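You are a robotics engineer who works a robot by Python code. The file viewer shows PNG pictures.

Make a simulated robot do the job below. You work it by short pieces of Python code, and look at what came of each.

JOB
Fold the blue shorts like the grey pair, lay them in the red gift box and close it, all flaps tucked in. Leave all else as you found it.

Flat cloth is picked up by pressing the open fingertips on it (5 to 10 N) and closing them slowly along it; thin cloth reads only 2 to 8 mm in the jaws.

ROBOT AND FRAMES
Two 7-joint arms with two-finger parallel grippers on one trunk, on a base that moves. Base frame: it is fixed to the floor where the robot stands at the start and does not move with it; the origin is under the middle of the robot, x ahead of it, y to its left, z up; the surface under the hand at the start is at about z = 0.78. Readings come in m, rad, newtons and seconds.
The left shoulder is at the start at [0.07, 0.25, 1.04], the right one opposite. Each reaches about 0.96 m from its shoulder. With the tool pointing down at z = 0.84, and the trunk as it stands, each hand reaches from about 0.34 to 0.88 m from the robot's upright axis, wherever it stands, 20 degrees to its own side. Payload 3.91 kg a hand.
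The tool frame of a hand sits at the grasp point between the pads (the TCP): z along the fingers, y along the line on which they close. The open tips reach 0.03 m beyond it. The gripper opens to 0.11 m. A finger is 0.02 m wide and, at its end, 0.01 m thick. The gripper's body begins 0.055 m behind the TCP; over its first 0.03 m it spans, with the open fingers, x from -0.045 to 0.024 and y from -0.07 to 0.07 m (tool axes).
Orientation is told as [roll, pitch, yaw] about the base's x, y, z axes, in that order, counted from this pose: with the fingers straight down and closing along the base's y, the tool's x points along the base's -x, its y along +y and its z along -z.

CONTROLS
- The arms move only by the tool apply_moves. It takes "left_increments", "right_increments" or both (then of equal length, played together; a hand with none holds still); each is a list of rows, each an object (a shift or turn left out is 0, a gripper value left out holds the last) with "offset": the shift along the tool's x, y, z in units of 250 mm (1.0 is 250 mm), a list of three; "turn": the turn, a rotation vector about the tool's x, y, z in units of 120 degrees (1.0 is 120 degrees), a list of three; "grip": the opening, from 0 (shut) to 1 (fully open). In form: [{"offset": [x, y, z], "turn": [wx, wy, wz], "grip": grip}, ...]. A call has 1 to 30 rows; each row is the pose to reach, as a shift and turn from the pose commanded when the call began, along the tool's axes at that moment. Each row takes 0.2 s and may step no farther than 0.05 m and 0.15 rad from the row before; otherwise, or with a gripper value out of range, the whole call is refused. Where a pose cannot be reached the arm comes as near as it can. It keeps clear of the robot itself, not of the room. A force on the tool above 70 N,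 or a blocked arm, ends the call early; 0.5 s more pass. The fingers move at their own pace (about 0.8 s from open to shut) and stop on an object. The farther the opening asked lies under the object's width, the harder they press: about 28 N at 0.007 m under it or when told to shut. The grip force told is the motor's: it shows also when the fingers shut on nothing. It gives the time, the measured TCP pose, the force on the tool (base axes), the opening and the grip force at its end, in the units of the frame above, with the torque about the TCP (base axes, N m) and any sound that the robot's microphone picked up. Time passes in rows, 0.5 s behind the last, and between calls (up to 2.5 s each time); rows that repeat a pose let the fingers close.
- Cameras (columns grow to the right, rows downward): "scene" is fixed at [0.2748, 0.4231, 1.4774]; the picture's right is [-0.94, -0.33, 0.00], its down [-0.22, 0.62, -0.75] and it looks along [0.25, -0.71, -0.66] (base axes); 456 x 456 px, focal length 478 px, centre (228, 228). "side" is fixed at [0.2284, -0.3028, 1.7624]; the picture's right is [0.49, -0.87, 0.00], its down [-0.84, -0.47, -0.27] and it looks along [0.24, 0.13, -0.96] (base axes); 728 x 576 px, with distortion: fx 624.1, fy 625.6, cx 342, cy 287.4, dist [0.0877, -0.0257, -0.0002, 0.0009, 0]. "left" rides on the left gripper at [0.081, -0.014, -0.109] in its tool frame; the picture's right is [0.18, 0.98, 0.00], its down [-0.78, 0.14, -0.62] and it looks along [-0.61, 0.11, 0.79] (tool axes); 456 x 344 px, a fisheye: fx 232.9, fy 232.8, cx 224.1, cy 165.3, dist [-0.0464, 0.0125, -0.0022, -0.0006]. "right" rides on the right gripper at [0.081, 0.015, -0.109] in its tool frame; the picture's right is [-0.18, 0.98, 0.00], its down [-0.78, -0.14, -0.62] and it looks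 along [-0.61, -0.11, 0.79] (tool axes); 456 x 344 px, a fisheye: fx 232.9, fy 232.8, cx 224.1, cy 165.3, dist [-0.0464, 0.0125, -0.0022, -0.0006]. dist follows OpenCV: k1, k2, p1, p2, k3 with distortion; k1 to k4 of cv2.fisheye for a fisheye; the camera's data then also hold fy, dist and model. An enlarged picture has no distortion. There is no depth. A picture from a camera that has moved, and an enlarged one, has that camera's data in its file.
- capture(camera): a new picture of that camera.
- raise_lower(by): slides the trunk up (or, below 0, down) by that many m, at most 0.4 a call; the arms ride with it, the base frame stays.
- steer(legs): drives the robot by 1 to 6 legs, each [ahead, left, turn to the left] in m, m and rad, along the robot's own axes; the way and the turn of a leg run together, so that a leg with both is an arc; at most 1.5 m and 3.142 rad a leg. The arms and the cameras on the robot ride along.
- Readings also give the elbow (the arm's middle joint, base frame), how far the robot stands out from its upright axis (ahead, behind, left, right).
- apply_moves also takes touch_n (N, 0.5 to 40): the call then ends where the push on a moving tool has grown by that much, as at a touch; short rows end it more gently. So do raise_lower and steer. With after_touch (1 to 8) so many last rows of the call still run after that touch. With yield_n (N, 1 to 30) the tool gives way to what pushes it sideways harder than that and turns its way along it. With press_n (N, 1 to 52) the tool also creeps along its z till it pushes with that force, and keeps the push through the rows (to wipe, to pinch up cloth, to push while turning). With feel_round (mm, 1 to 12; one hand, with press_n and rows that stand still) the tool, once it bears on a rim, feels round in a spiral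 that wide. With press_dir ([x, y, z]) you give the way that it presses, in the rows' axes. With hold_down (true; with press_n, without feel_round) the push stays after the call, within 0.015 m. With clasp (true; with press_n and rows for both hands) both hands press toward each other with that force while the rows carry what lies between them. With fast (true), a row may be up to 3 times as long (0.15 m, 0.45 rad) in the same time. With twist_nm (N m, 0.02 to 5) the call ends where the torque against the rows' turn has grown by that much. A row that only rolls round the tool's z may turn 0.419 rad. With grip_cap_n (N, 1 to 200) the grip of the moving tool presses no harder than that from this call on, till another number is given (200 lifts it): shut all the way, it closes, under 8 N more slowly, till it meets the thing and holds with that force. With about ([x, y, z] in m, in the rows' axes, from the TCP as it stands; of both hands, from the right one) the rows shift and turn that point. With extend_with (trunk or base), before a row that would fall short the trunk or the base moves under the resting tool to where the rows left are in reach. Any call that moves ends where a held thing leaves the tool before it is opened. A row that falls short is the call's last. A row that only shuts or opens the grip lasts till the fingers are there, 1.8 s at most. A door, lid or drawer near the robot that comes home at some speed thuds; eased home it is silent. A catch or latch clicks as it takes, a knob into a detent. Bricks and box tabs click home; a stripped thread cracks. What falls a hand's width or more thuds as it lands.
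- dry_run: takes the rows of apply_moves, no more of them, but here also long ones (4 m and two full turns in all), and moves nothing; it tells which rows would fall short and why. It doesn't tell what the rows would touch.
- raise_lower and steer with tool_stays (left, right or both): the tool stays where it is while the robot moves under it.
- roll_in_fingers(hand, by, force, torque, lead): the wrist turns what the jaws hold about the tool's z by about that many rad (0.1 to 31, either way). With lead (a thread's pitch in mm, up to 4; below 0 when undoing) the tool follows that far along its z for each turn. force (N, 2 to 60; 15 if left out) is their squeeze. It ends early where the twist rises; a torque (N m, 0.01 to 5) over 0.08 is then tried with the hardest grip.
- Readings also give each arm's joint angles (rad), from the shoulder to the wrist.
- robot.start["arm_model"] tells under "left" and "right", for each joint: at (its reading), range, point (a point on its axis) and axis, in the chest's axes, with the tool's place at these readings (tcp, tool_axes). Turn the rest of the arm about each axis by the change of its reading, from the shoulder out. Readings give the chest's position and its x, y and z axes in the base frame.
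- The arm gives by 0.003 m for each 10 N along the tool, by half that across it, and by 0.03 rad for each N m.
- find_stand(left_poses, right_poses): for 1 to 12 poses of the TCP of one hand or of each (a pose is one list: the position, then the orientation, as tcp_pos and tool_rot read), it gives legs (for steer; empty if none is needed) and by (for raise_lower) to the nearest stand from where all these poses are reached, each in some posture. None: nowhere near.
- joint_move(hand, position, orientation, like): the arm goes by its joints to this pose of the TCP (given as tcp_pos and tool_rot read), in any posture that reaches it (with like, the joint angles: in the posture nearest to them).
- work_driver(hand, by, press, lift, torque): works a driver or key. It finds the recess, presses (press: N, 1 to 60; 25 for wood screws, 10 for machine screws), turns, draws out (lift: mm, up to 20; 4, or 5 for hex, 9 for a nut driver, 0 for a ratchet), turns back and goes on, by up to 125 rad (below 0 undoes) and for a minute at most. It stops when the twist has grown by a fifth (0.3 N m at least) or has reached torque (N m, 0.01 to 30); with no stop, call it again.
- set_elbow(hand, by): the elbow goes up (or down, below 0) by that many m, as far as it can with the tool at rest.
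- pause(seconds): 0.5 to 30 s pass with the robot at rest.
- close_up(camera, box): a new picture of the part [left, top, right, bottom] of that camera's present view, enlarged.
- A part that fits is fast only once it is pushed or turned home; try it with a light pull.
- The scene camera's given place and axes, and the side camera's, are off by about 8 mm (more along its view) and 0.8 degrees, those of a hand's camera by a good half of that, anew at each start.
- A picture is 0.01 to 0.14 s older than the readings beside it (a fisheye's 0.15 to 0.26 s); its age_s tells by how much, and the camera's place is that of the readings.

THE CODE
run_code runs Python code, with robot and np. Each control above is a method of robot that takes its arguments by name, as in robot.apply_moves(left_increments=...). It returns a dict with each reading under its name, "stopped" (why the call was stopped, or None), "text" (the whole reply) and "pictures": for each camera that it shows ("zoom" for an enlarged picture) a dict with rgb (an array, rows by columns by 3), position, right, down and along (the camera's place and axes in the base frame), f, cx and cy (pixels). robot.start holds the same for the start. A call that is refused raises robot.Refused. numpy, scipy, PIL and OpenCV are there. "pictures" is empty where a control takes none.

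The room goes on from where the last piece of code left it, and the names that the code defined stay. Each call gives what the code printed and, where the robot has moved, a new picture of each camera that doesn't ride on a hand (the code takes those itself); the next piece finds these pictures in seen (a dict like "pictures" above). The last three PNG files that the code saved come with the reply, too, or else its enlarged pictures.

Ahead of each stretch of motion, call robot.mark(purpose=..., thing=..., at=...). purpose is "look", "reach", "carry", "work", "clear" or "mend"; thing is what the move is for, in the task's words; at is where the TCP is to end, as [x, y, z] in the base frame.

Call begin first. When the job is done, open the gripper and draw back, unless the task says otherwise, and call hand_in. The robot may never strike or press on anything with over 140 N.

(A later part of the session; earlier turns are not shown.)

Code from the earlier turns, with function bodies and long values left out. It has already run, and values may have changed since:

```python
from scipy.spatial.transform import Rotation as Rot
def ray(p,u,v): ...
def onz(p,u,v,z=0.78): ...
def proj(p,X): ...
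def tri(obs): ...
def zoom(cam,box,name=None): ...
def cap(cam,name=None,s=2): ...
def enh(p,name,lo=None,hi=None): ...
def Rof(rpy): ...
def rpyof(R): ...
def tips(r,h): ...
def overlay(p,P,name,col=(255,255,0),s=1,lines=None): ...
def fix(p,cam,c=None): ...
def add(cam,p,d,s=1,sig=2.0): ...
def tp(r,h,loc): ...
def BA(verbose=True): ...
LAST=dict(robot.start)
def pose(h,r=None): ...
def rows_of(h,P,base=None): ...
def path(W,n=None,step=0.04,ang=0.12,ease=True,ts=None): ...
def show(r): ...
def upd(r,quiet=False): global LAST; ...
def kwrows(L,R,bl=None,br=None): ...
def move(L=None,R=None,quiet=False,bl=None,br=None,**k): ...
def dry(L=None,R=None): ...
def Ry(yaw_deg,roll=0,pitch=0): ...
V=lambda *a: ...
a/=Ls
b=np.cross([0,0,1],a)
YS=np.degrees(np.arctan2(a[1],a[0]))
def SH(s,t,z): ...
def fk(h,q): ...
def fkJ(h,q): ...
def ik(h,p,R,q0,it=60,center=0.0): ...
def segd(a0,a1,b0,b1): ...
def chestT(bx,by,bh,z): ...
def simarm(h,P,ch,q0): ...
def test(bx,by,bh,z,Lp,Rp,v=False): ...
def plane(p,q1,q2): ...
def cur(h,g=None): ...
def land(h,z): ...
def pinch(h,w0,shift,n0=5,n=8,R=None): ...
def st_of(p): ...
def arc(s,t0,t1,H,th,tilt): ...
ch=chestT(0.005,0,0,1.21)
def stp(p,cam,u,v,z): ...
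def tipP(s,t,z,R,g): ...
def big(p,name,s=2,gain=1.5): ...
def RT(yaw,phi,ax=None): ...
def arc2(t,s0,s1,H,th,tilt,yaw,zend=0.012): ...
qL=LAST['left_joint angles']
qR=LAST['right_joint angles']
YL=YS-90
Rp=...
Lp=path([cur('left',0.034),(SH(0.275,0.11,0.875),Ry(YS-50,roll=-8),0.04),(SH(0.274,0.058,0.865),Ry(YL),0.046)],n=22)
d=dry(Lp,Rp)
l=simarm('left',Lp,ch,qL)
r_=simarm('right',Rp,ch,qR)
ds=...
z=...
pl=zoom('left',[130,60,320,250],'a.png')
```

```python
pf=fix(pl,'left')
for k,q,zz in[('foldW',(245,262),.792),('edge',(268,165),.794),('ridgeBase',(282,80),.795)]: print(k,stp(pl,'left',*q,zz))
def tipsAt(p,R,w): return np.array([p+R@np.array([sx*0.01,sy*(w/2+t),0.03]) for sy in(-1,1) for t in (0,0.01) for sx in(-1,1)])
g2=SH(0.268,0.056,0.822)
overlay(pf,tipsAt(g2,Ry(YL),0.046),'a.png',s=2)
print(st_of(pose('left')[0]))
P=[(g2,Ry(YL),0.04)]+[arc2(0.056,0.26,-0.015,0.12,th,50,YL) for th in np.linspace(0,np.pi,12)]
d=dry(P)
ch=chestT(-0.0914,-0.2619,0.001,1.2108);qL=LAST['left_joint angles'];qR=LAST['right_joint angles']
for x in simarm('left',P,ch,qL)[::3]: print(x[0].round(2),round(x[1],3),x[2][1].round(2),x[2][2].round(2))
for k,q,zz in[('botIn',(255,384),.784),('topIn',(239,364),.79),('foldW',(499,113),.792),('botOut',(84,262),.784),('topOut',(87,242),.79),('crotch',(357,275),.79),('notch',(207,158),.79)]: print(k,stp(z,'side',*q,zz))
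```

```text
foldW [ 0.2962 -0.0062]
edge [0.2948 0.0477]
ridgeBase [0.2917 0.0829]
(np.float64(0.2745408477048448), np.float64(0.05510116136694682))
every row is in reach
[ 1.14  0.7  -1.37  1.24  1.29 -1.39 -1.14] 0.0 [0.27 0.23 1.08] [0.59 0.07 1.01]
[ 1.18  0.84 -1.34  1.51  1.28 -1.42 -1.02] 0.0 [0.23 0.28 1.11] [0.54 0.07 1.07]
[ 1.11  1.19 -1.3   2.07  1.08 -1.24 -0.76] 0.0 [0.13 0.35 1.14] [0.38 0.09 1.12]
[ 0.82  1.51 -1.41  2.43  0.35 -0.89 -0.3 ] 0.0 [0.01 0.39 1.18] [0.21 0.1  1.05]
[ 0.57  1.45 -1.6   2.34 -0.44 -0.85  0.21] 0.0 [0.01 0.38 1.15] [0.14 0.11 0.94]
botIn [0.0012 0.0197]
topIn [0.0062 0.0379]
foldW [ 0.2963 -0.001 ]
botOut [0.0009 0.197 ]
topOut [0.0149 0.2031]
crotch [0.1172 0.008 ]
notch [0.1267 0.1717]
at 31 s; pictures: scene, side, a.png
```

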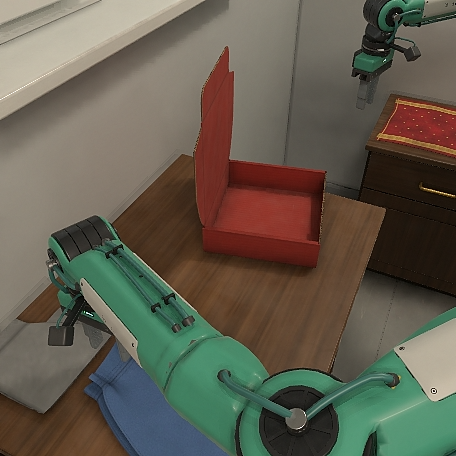

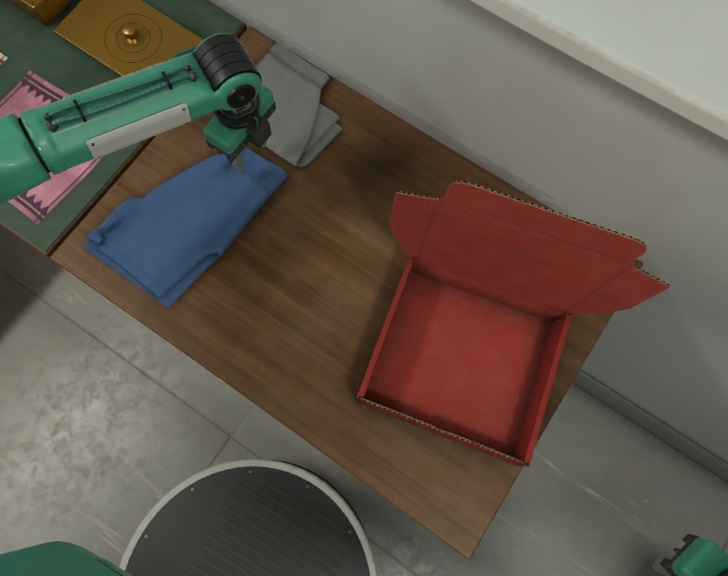

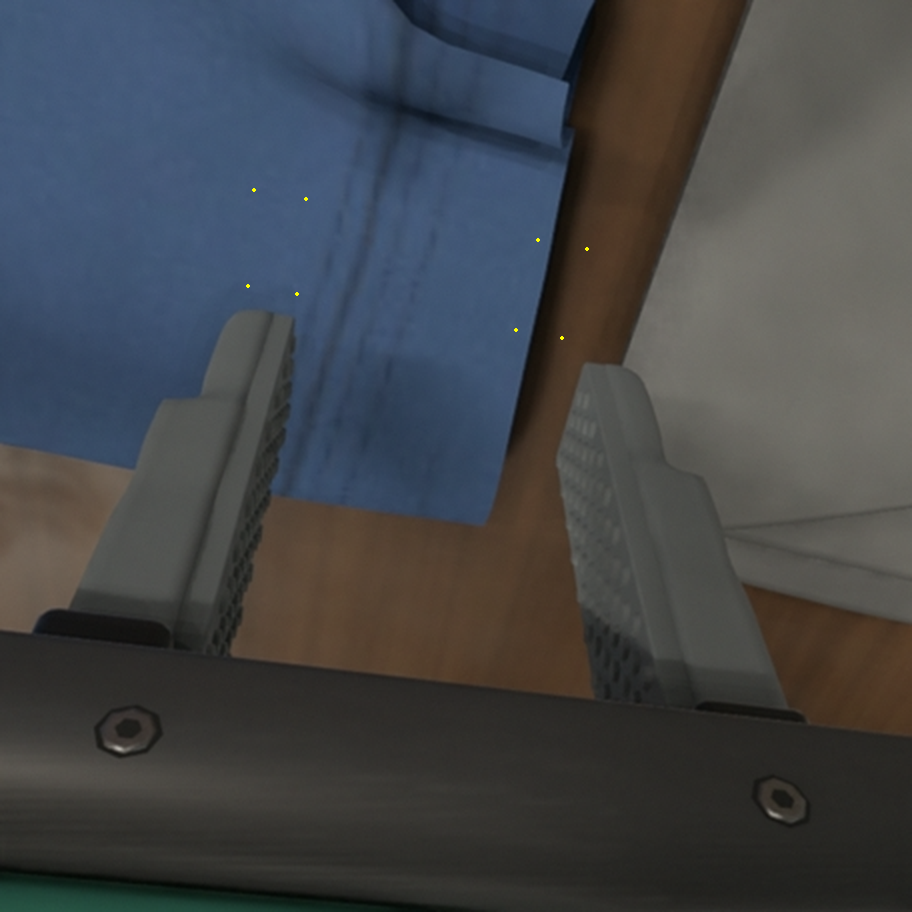

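```python
Rg=RT(YL,3)   # outer (far) finger a little lower
print(tipsAt(V(0,0,0),Rg,0.048)[[0,4]])
g2=tipP(0.264,0.057,0.792,Rg,0.048)
robot.mark(purpose='reach',thing='blue shorts',at=[float(x) for x in g2[0]])
r=move(path([cur('left',0.046),g2],n=4),quiet=True)
robot.mark(purpose='work',thing='blue shorts',at=[float(x) for x in g2[0]-a*0.017])
p0,_=pose('left')
P=[(p0,Rg,0.048)]*5+[(p0-a*0.017*min(1,k/7),RT(YL,3*(1-k/9)),0.048*(1-k/9)) for k in range(1,10)]+[(p0-a*0.017,Ry(YL),0)]*2
r=move(P,press_n=8)
pl=zoom('left',[150,70,300,220]);big(pl,'a.png')
z=zoom('side',[190,110,310,230]);big(z,'b.png',1)
```

```text
[[-0.0264 -0.0074 -0.0287]
 [ 0.0213 -0.0122 -0.0312]]
left p [0.5695, 0.0675, 0.8169] rot [0.005, -0.002, -1.672] F [-0.4, -1.5, 9.5] T [-0.02, 0.03, 0.0] w 0.0037 27.9 elb [0.2496, 0.2518, 1.0825] q [1.11, 0.756, -1.354, 1.333, 1.271, -1.384, -1.103]
right p [0.3213, -0.7106, 0.9683] rot [0.005, -0.004, -0.349] F [0.2, 0.2, -0.3] T [-0.02, -0.02, 0.0] w 0.0305 0.1 elb [0.0093, -0.9083, 1.2001] q [1.192, 1.529, -1.332, 2.154, -1.663, 1.456, -2.166]
  > left joints allow a turn about the tool's z of: [1.92, -4.189]
t 35.6 base [-0.0953, -0.2604, 0.001] chest [-0.0919, -0.262, 1.2108]
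at 36 s; pictures: scene, side, a.png, b.png
```

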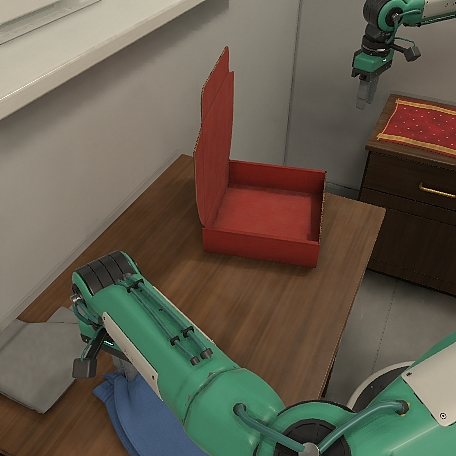

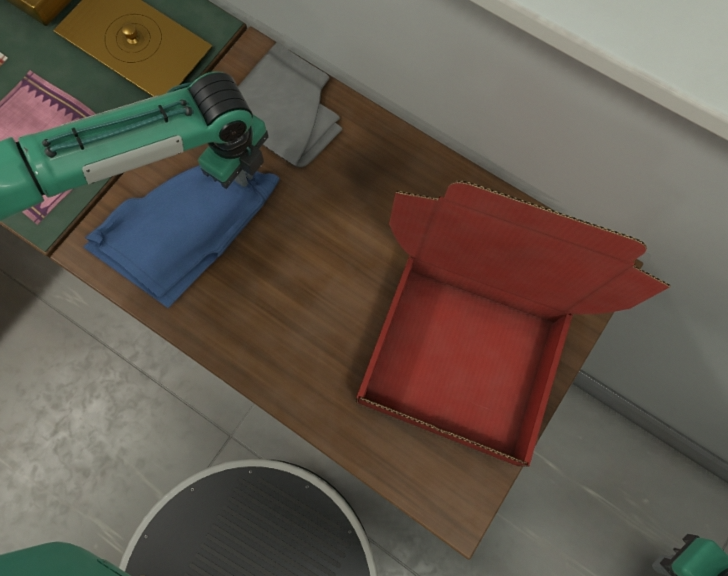

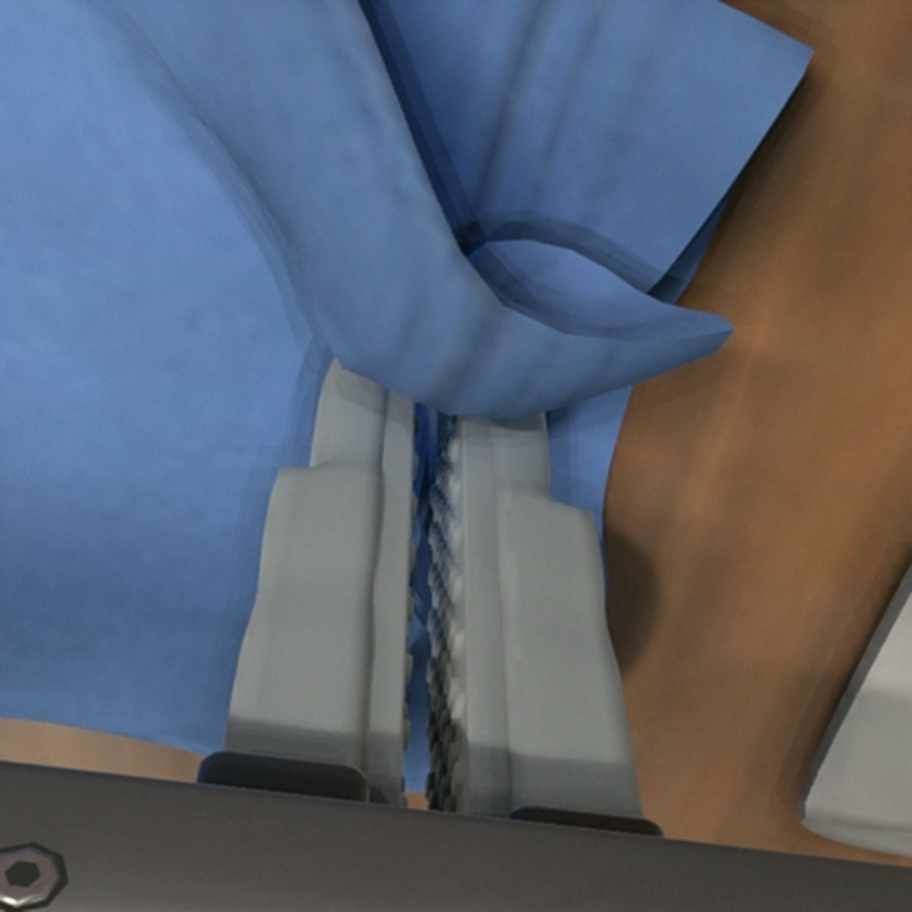

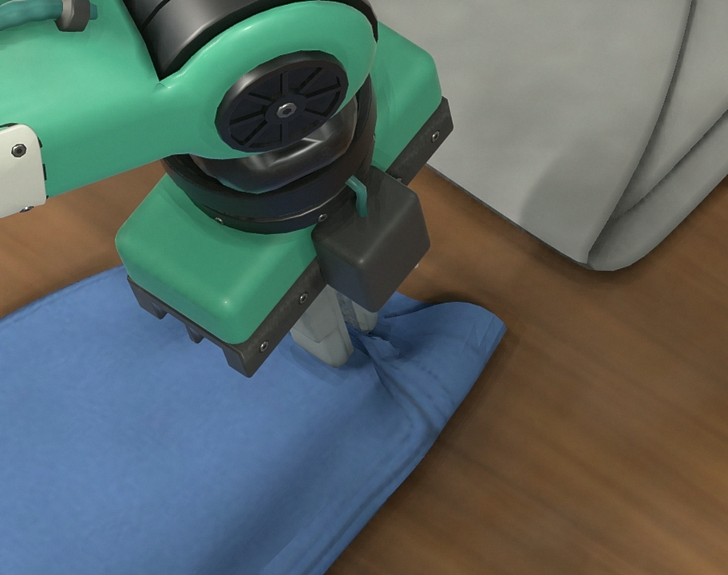

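```python
s2,t2=st_of(pose('left')[0]);print(s2,t2)
S1=0.005;H2=0.112;TILT=50
P=[arc2(t2,s2,S1,H2,th,TILT,YL) for th in np.radians([4,11,20,29,36,40])]
robot.mark(purpose='work',thing='blue shorts',at=[float(x) for x in P[-1][0]])
r=move(P)
pl=zoom('left',[130,50,320,240]);big(pl,'a.png')
z=zoom('side',[160,110,310,260]);big(z,'b.png',1)
zz_=zoom('right',[250,120,400,270]);big(zz_,'c.png',1)
```

```text
0.24969316442472153 0.05630225903603099
left p [0.5359, 0.0724, 0.8848] rot [0.105, 0.001, -1.672] F [0.0, 0.0, 1.0] T [0.04, 0.01, 0.0] w 0.0037 27.7 elb [0.2135, 0.2957, 1.1047] q [1.14, 0.906, -1.302, 1.616, 1.246, -1.417, -0.979]
right p [0.3215, -0.71, 0.9685] rot [0.003, -0.004, -0.349] F [1.2, 0.7, 0.7] T [-0.02, 0.01, -0.01] w 0.0305 0.0 elb [0.0106, -0.9084, 1.2029] q [1.192, 1.529, -1.332, 2.154, -1.663, 1.456, -2.166]
  > left joints allow a turn about the tool's z of: [1.92, -4.538]
t 37.2 base [-0.0953, -0.2604, 0.001] chest [-0.0916, -0.2605, 1.2109]
at 37 s; pictures: scene, side, a.png, b.png, c.png
```

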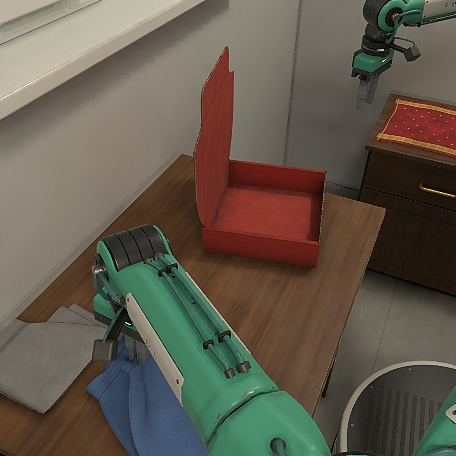

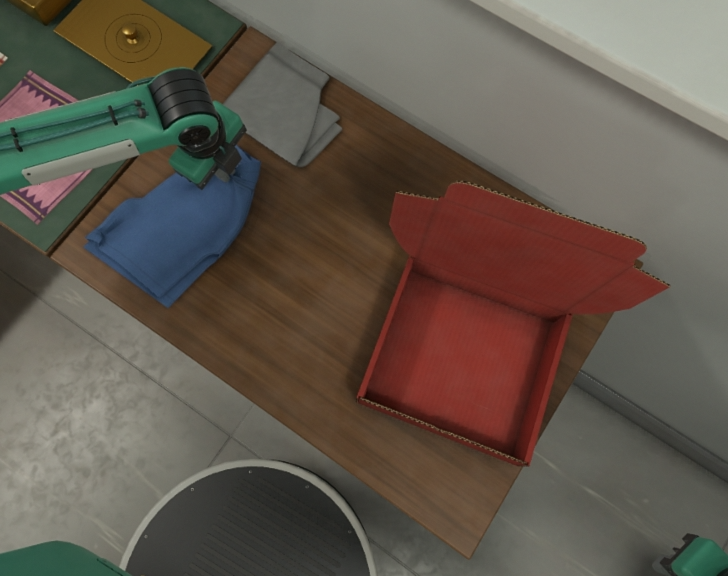

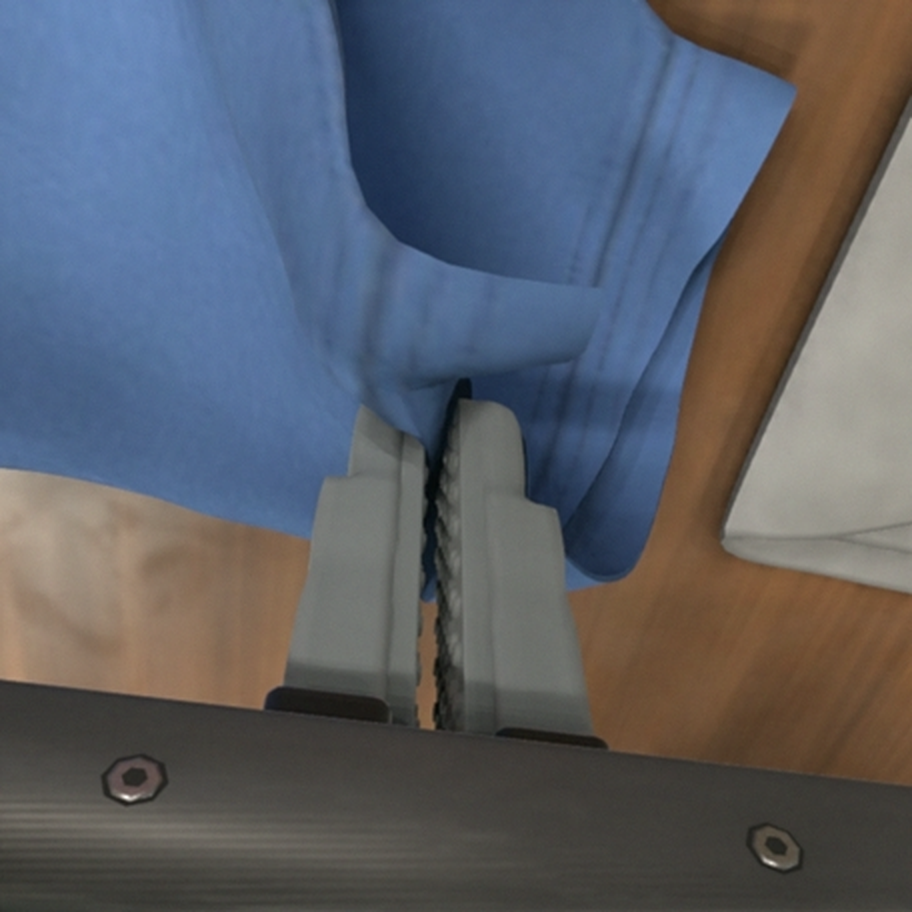

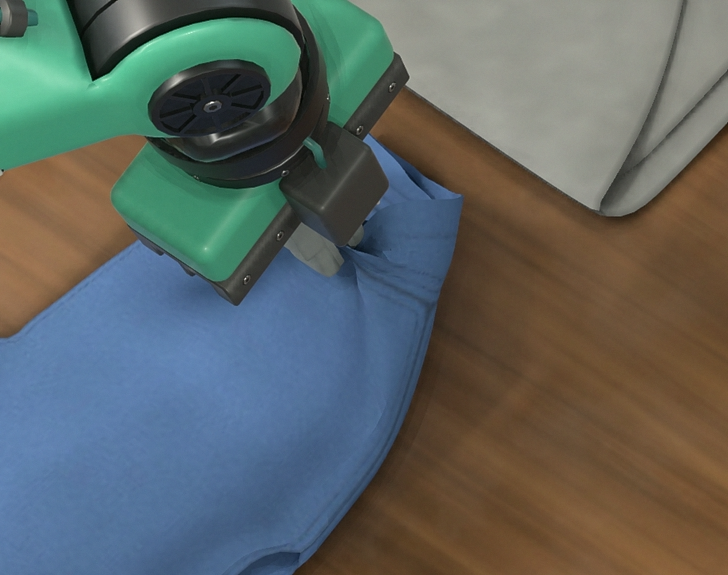

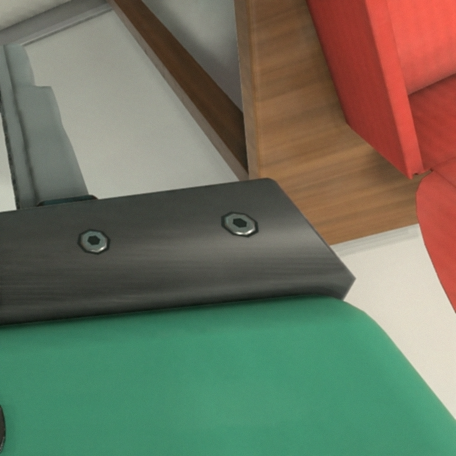

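```python
Rg=RT(YL,6)
P=path([cur('left',0),tipP(0.245,0.057,0.825,Ry(YL),0),tipP(0.256,0.057,0.796,RT(YL,2),0)],n=6)
P+=[tipP(0.256+0.016*k,0.057,0.796+0.006*k,RT(YL,2+4*k),0.006+0.062*k) for k in(0.25,0.5,0.75,1)]
robot.mark(purpose='mend',thing='blue shorts',at=[float(x) for x in P[-1][0]])
r=move(P)
pl=zoom('left',[130,50,320,240]);big(pl,'a.png')
z=zoom('side',[160,110,310,260]);big(z,'b.png',1)
```

```text
left p [0.5977, 0.0652, 0.8327] rot [-0.104, 0.001, -1.671] F [-0.2, 0.3, -0.4] T [0.02, -0.01, -0.01] w 0.0676 0.0 elb [0.2827, 0.2183, 1.0846] q [1.173, 0.651, -1.353, 1.147, 1.333, -1.51, -1.192]
right p [0.3235, -0.7109, 0.968] rot [0.003, -0.004, -0.349] F [0.1, -0.1, -0.9] T [0.02, -0.02, 0.01] w 0.0305 0.1 elb [0.0106, -0.9084, 1.2029] q [1.192, 1.531, -1.332, 2.155, -1.663, 1.456, -2.166]
  > left joints allow a turn about the tool's z of: [1.745, -4.189]
t 39.6 base [-0.0953, -0.2604, 0.001] chest [-0.0912, -0.2612, 1.2093]
at 40 s; pictures: scene, side, a.png, b.png
```

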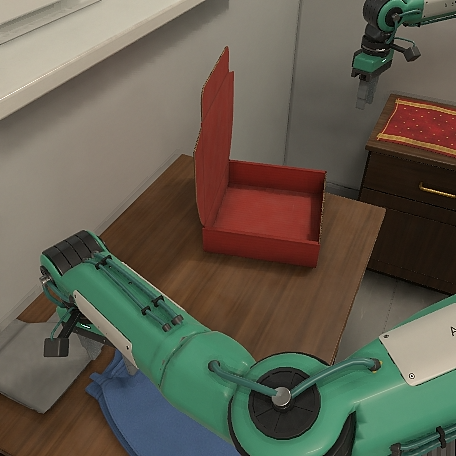

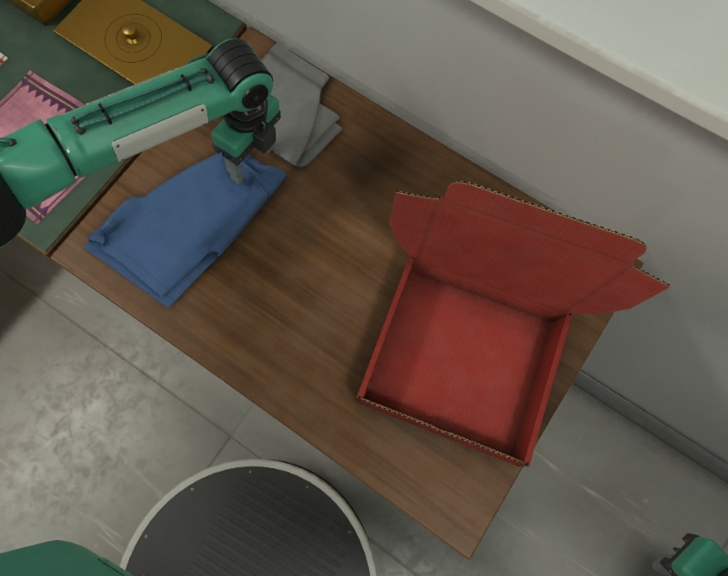

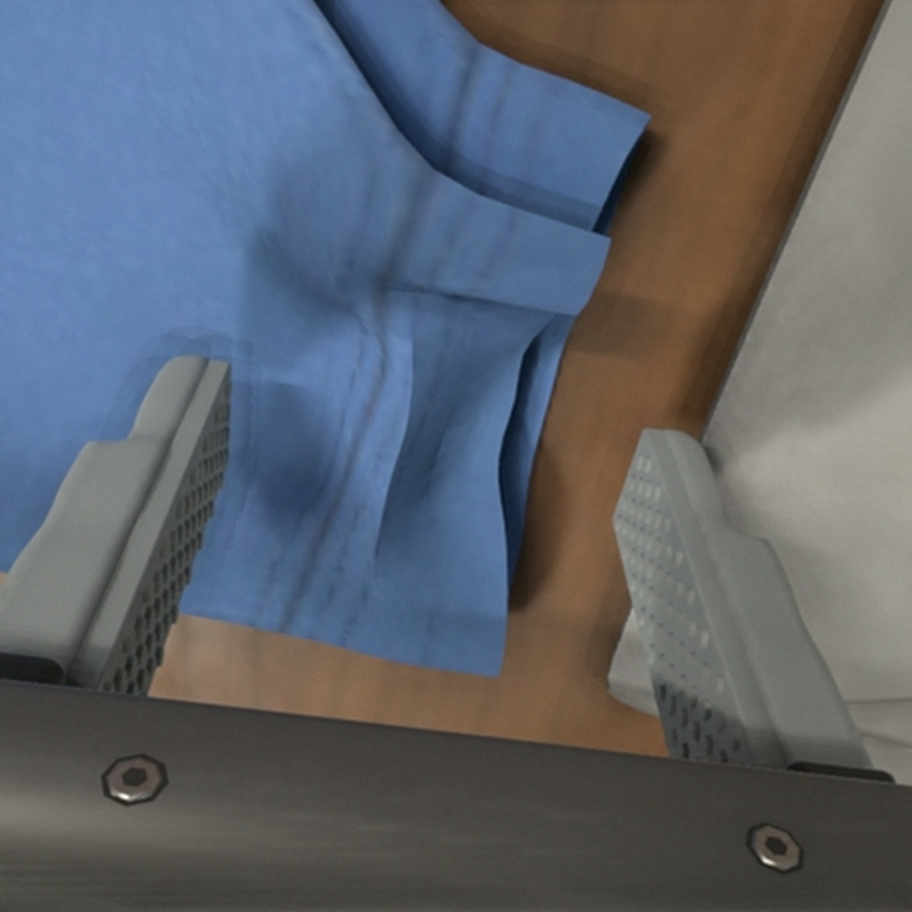

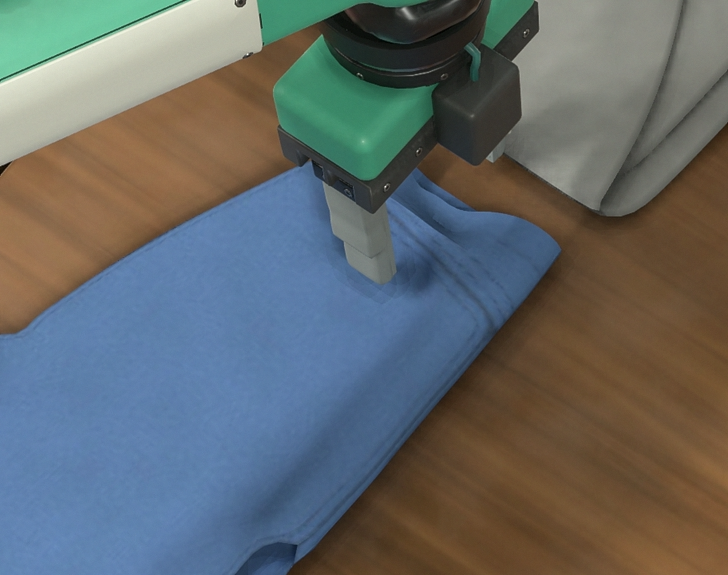

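```python
for k,q,zz in[('Bedge',(545/2,420/2),.783),('Aedge',(500/2,470/2),.795)]: print(k,stp(pl,'left',*q,zz))
def scoop(s_in,t,z_in,w,th_stack,maxtilt=20):
    """inner fingertip's inner edge at (s_in,t,z_in); far finger lower by th_stack"""
    phi=min(maxtilt,np.degrees(np.arcsin(min(0.9,th_stack/(w+0.007)))));R=RT(YL,phi)
    y=R[:,1]*np.sign(R[:,1]@a)
    return SH(s_in,t,z_in)+y*w/2-R[:,2]*0.03,R
w0=0.068;s_in=0.2325;t2=0.056
p,R=scoop(s_in,t2,0.791,w0,0.0072)
robot.mark(purpose='reach',thing='blue shorts',at=[float(x) for x in p])
r=move(path([cur('left',w0),(p,R,w0)],n=3),quiet=True)
P=[(p,R,w0)]*5
for w in np.linspace(w0,0.012,12)[1:]: P.append((*scoop(s_in,t2,0.791,w,0.0072),w))
P+=[(P[-1][0],P[-1][1],0.005),(P[-1][0],P[-1][1],0),(P[-1][0],P[-1][1],0)]
robot.mark(purpose='work',thing='blue shorts',at=[float(x) for x in P[-1][0]])
r=move(P,press_n=8,bl=(p,R))
print(tips(LAST,'left')[:,2])
pl=zoom('left',[150,70,300,220]);big(pl,'a.png')
z=zoom('side',[190,110,310,230]);big(z,'b.png',1)
```

```text
Bedge [0.2914 0.0527]
Aedge [0.2845 0.0471]
left p [0.567, 0.067, 0.8132] rot [-0.346, -0.003, -1.671] F [2.7, 1.1, 7.3] T [0.08, -0.08, 0.0] w 0.009 27.2 elb [0.291, 0.1926, 1.0771] q [1.157, 0.585, -1.368, 1.016, 1.405, -1.688, -1.25]
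right p [0.323, -0.7111, 0.9681] rot [0.005, -0.004, -0.349] F [0.1, -0.4, -0.4] T [0.0, -0.03, 0.0] w 0.0305 0.1 elb [0.0106, -0.9084, 1.2029] q [1.192, 1.531, -1.332, 2.155, -1.663, 1.456, -2.166]
  > left joints allow a turn about the tool's z of: [1.745, -4.189]
t 44.6 base [-0.0953, -0.2604, 0.001] chest [-0.0923, -0.2621, 1.2095]
[0.7865 0.7865 0.7899 0.7899 0.7835 0.7834 0.7801 0.78  ]
at 45 s; pictures: scene, side, a.png, b.png
```

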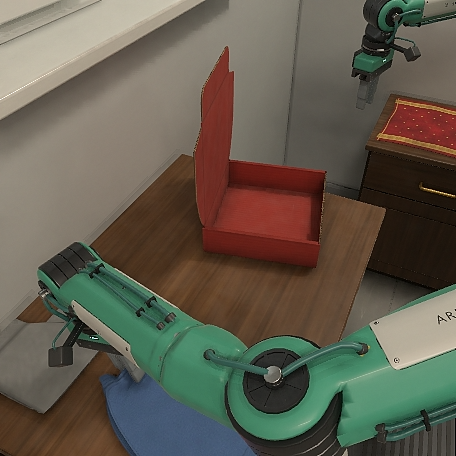

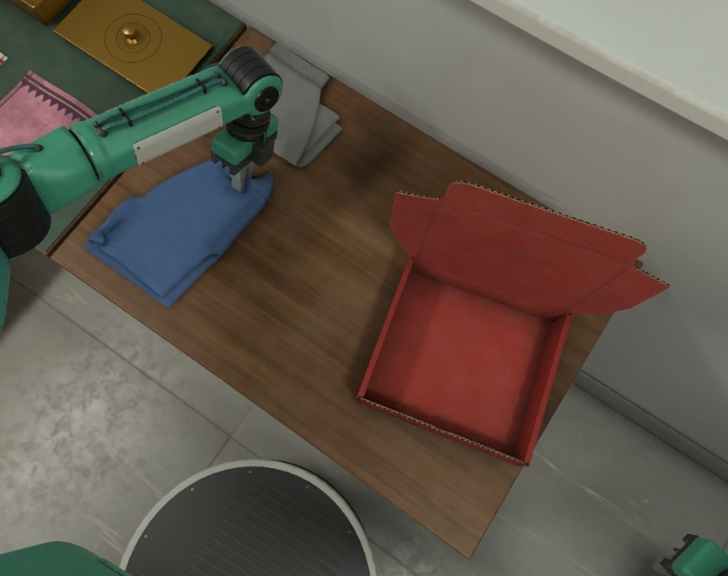

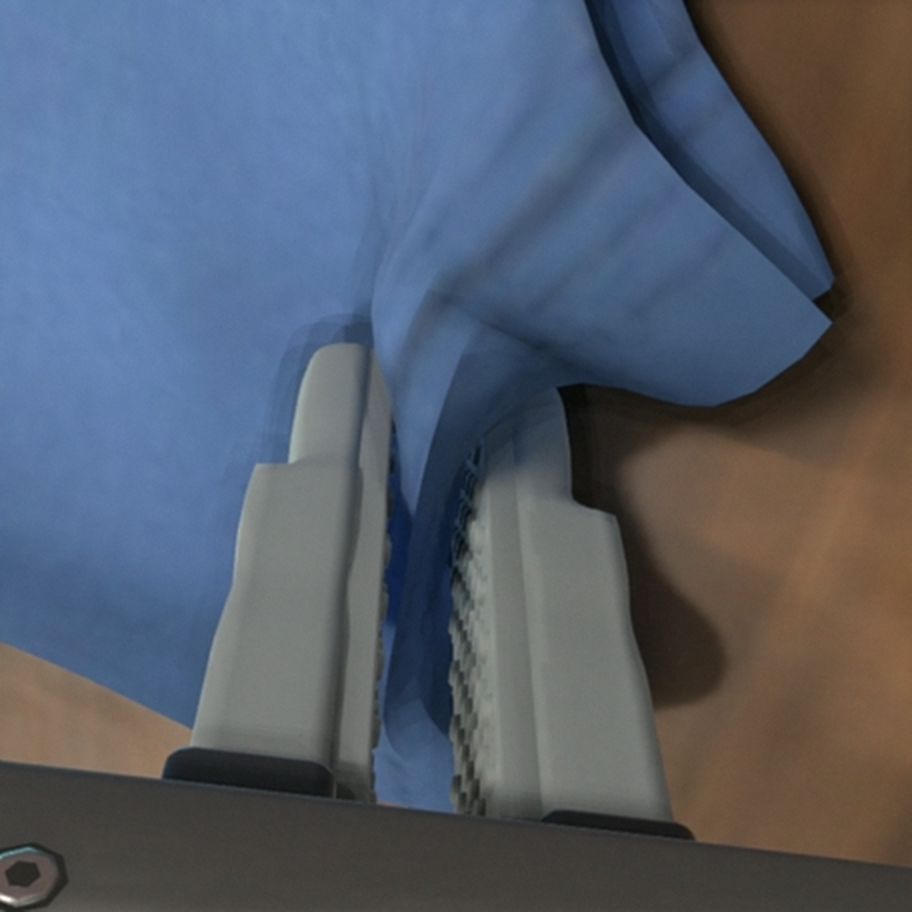

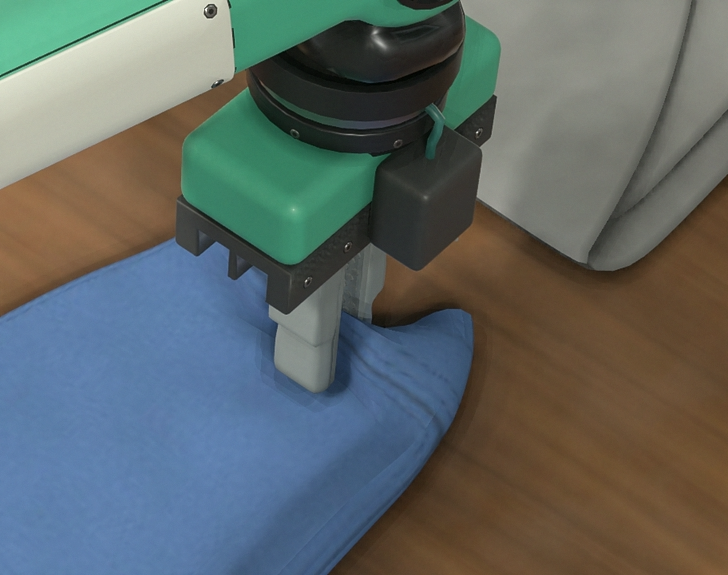

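```python
tip0=tp(LAST,'left',[0,0,0.03]);s2,t2=st_of(tip0);print(s2,t2,tip0[2])
def arc3(th,s1=0.004,H=0.1,zend=0.017):
    u=th/np.pi;R=RT(YL,20-65*u)
    return tipP((s2+s1)/2+(s2-s1)/2*np.cos(th),t2,tip0[2]+H*np.sin(th)+zend*u,R,0)
n=14;us=np.arange(1,n+1)/n;ths=np.radians(150)*(0.45*us+0.55*us*us*(3-2*us))
P=[arc3(th) for th in ths]
robot.mark(purpose='work',thing='blue shorts',at=[float(x) for x in P[-1][0]])
r=move(P)
pl=zoom('left',[100,20,350,270]);big(pl,'a.png')
z=zoom('side',[70,150,270,330]);big(z,'b.png',1)
zc_=zoom('scene',[150,326,300,456]);big(zc_,'c.png',2)
```

```text
0.23708225093583513 0.05546013630151452 0.7849780234359325
left p [0.3226, 0.0915, 0.8715] rot [0.591, 0.002, -1.672] F [0.1, 0.2, -0.7] T [0.0, 0.04, 0.04] w 0.0076 25.0 elb [0.0203, 0.384, 1.1691] q [0.74, 1.466, -1.374, 2.393, 0.438, -0.923, -0.361]
right p [0.3239, -0.7095, 0.9683] rot [0.003, -0.004, -0.349] F [0.8, -0.1, 0.4] T [-0.02, 0.01, 0.01] w 0.0305 0.0 elb [0.0101, -0.9072, 1.1995] q [1.192, 1.525, -1.33, 2.15, -1.663, 1.457, -2.166]
  > left joints allow a turn about the tool's z of: [2.618, -3.316]
t 47.8 base [-0.0953, -0.2604, 0.001] chest [-0.0929, -0.26, 1.2089]
at 48 s; pictures: scene, side, a.png, b.png, c.png
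```

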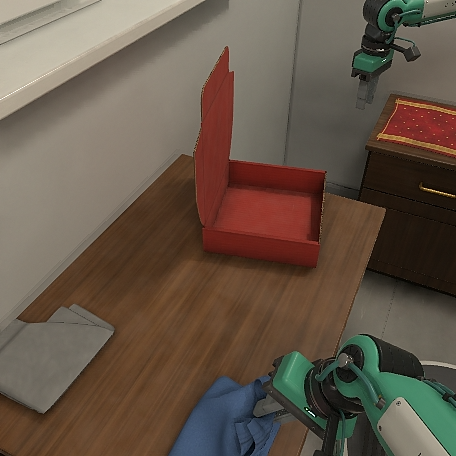

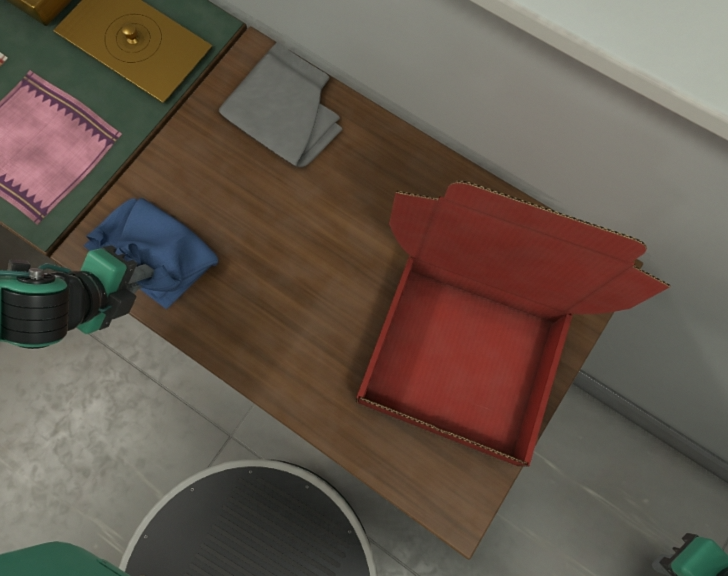

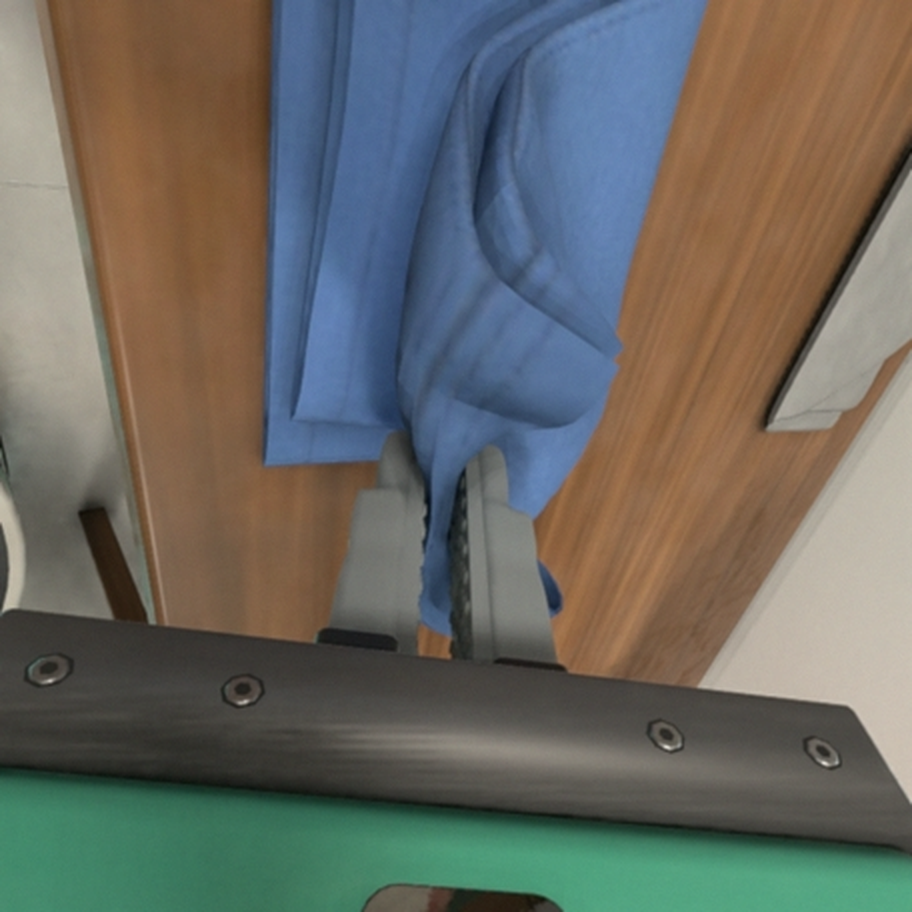

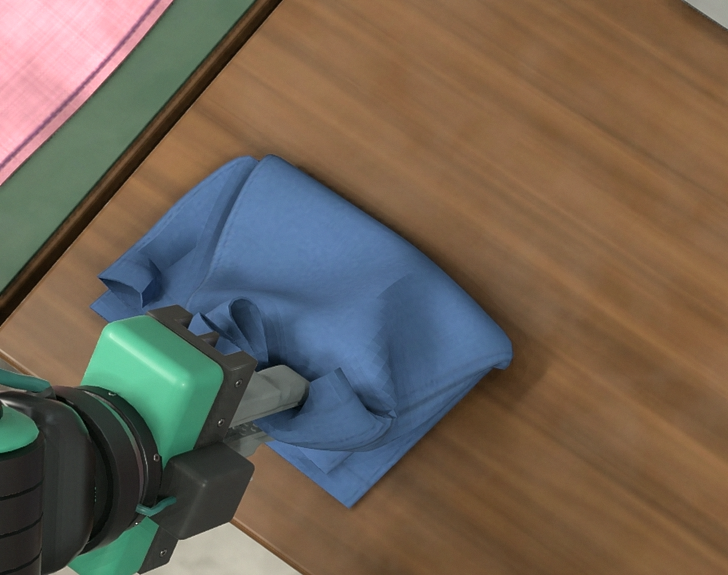

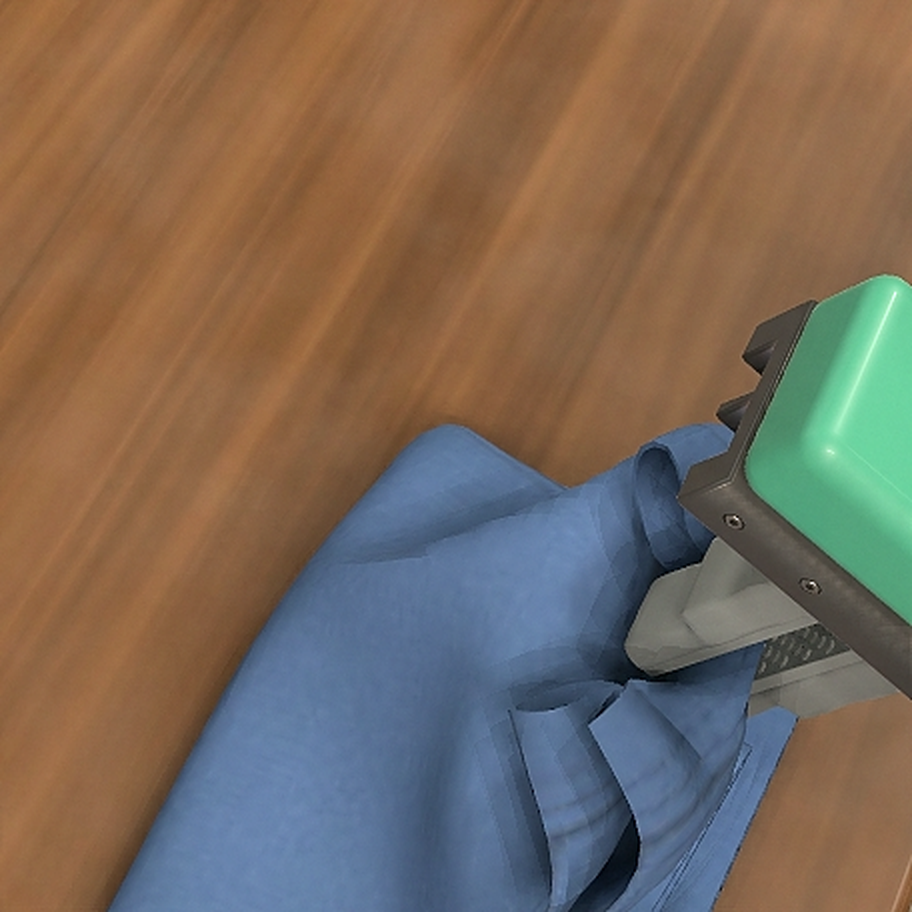

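```python
for k,q,zz in[('foldL',(272,155),.79),('foldM',(400,236),.795),('foldR',(513,352),.795),('botIn',(350,507),.784),('botOut',(90,305),.784)]: print(k,stp(z,'side',*q,zz))
print(st_of(tp(LAST,'left',[0,0,0.03])),tp(LAST,'left',[0,0,0.03]))
for tl in(60,75,88):
    P=path([cur('left',0),tipP(0.0,t2,0.808,RT(YL,-tl),0),tipP(-0.07,t2,0.82,RT(YL,-tl),0)],n=10)
    print(tl,robot.dry_run(**kwrows(P,None))['text'])
    x=simarm('left',P,ch,LAST['left_joint angles'])[-1];print(x[0].round(2),round(x[1],3),x[2][1].round(2),x[2][2].round(2))
```

```text
foldL [0.1222 0.1739]
foldM [0.1243 0.0873]
foldR [0.1078 0.0001]
botIn [-0.0024  0.0202]
botOut [0.0041 0.1996]
(np.float64(0.01834727425671466), np.float64(0.05533493031359615)) [0.3392 0.0899 0.8466]
60 every row is in reach
[ 0.29  1.52 -1.56  2.39 -0.93 -1.    0.49] 0.0 [-0.01  0.39  1.17] [0.06 0.12 0.93]
75 every row is in reach
[ 0.2   1.42 -1.58  2.26 -1.29 -1.2   0.67] 0.0 [-0.01  0.38  1.13] [0.04 0.12 0.88]
88 every row is in reach
[ 0.15  1.33 -1.57  2.13 -1.51 -1.37  0.77] 0.0 [-0.01  0.37  1.1 ] [0.03 0.12 0.83]
at 48 s; pictures: scene, side
```

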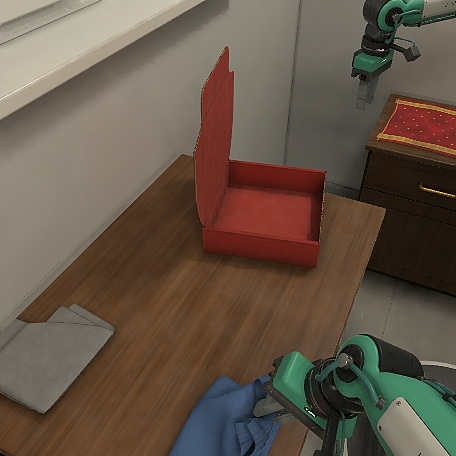

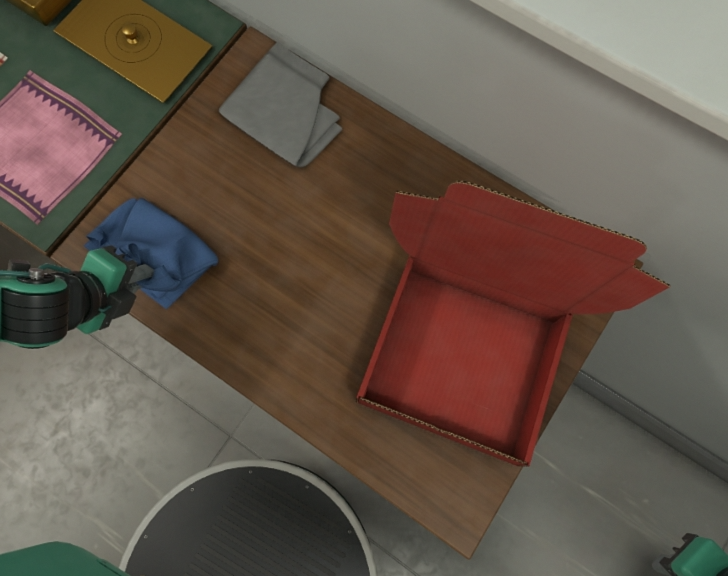

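```python
Rl=RT(YL,-74);up=Rl[:,1]*np.sign(Rl[2,1])
e=tipP(0.002,t2+0.002,0.807,Rl,0)
P=path([cur('left',0),tipP(0.006,t2+0.001,0.825,RT(YL,-56),0),e],n=7)
P+=[(e[0]+up*0.021*k,Rl,0.008+0.042*k) for k in(0.25,0.5,0.75,1)]
robot.mark(purpose='work',thing='blue shorts',at=[float(x) for x in P[-1][0]])
r=move(P)
pl=zoom('left',[120,40,330,250]);big(pl,'a.png')
z=zoom('side',[70,170,240,330]);big(z,'b.png',1)
zc_=zoom('scene',[170,326,300,456]);big(zc_,'c.png',2)
```

```text
left p [0.3008, 0.0951, 0.8358] rot [1.296, -0.002, -1.67] F [0.0, 1.5, -0.3] T [0.0, 0.03, 0.04] w 0.0494 0.0 elb [0.0086, 0.3851, 1.1247] q [0.347, 1.386, -1.496, 2.238, -1.077, -1.047, 0.59]
right p [0.324, -0.7095, 0.9683] rot [0.003, -0.004, -0.349] F [-0.9, -0.5, -0.7] T [-0.03, 0.04, 0.06] w 0.0305 0.2 elb [0.0101, -0.9072, 1.1995] q [1.192, 1.525, -1.33, 2.15, -1.663, 1.457, -2.166]
  > left joints allow a turn about the tool's z of: [3.491, -2.443]
t 51.4 base [-0.0953, -0.2604, 0.001] chest [-0.093, -0.26, 1.2089]
at 52 s; pictures: scene, side, a.png, b.png, c.png
```

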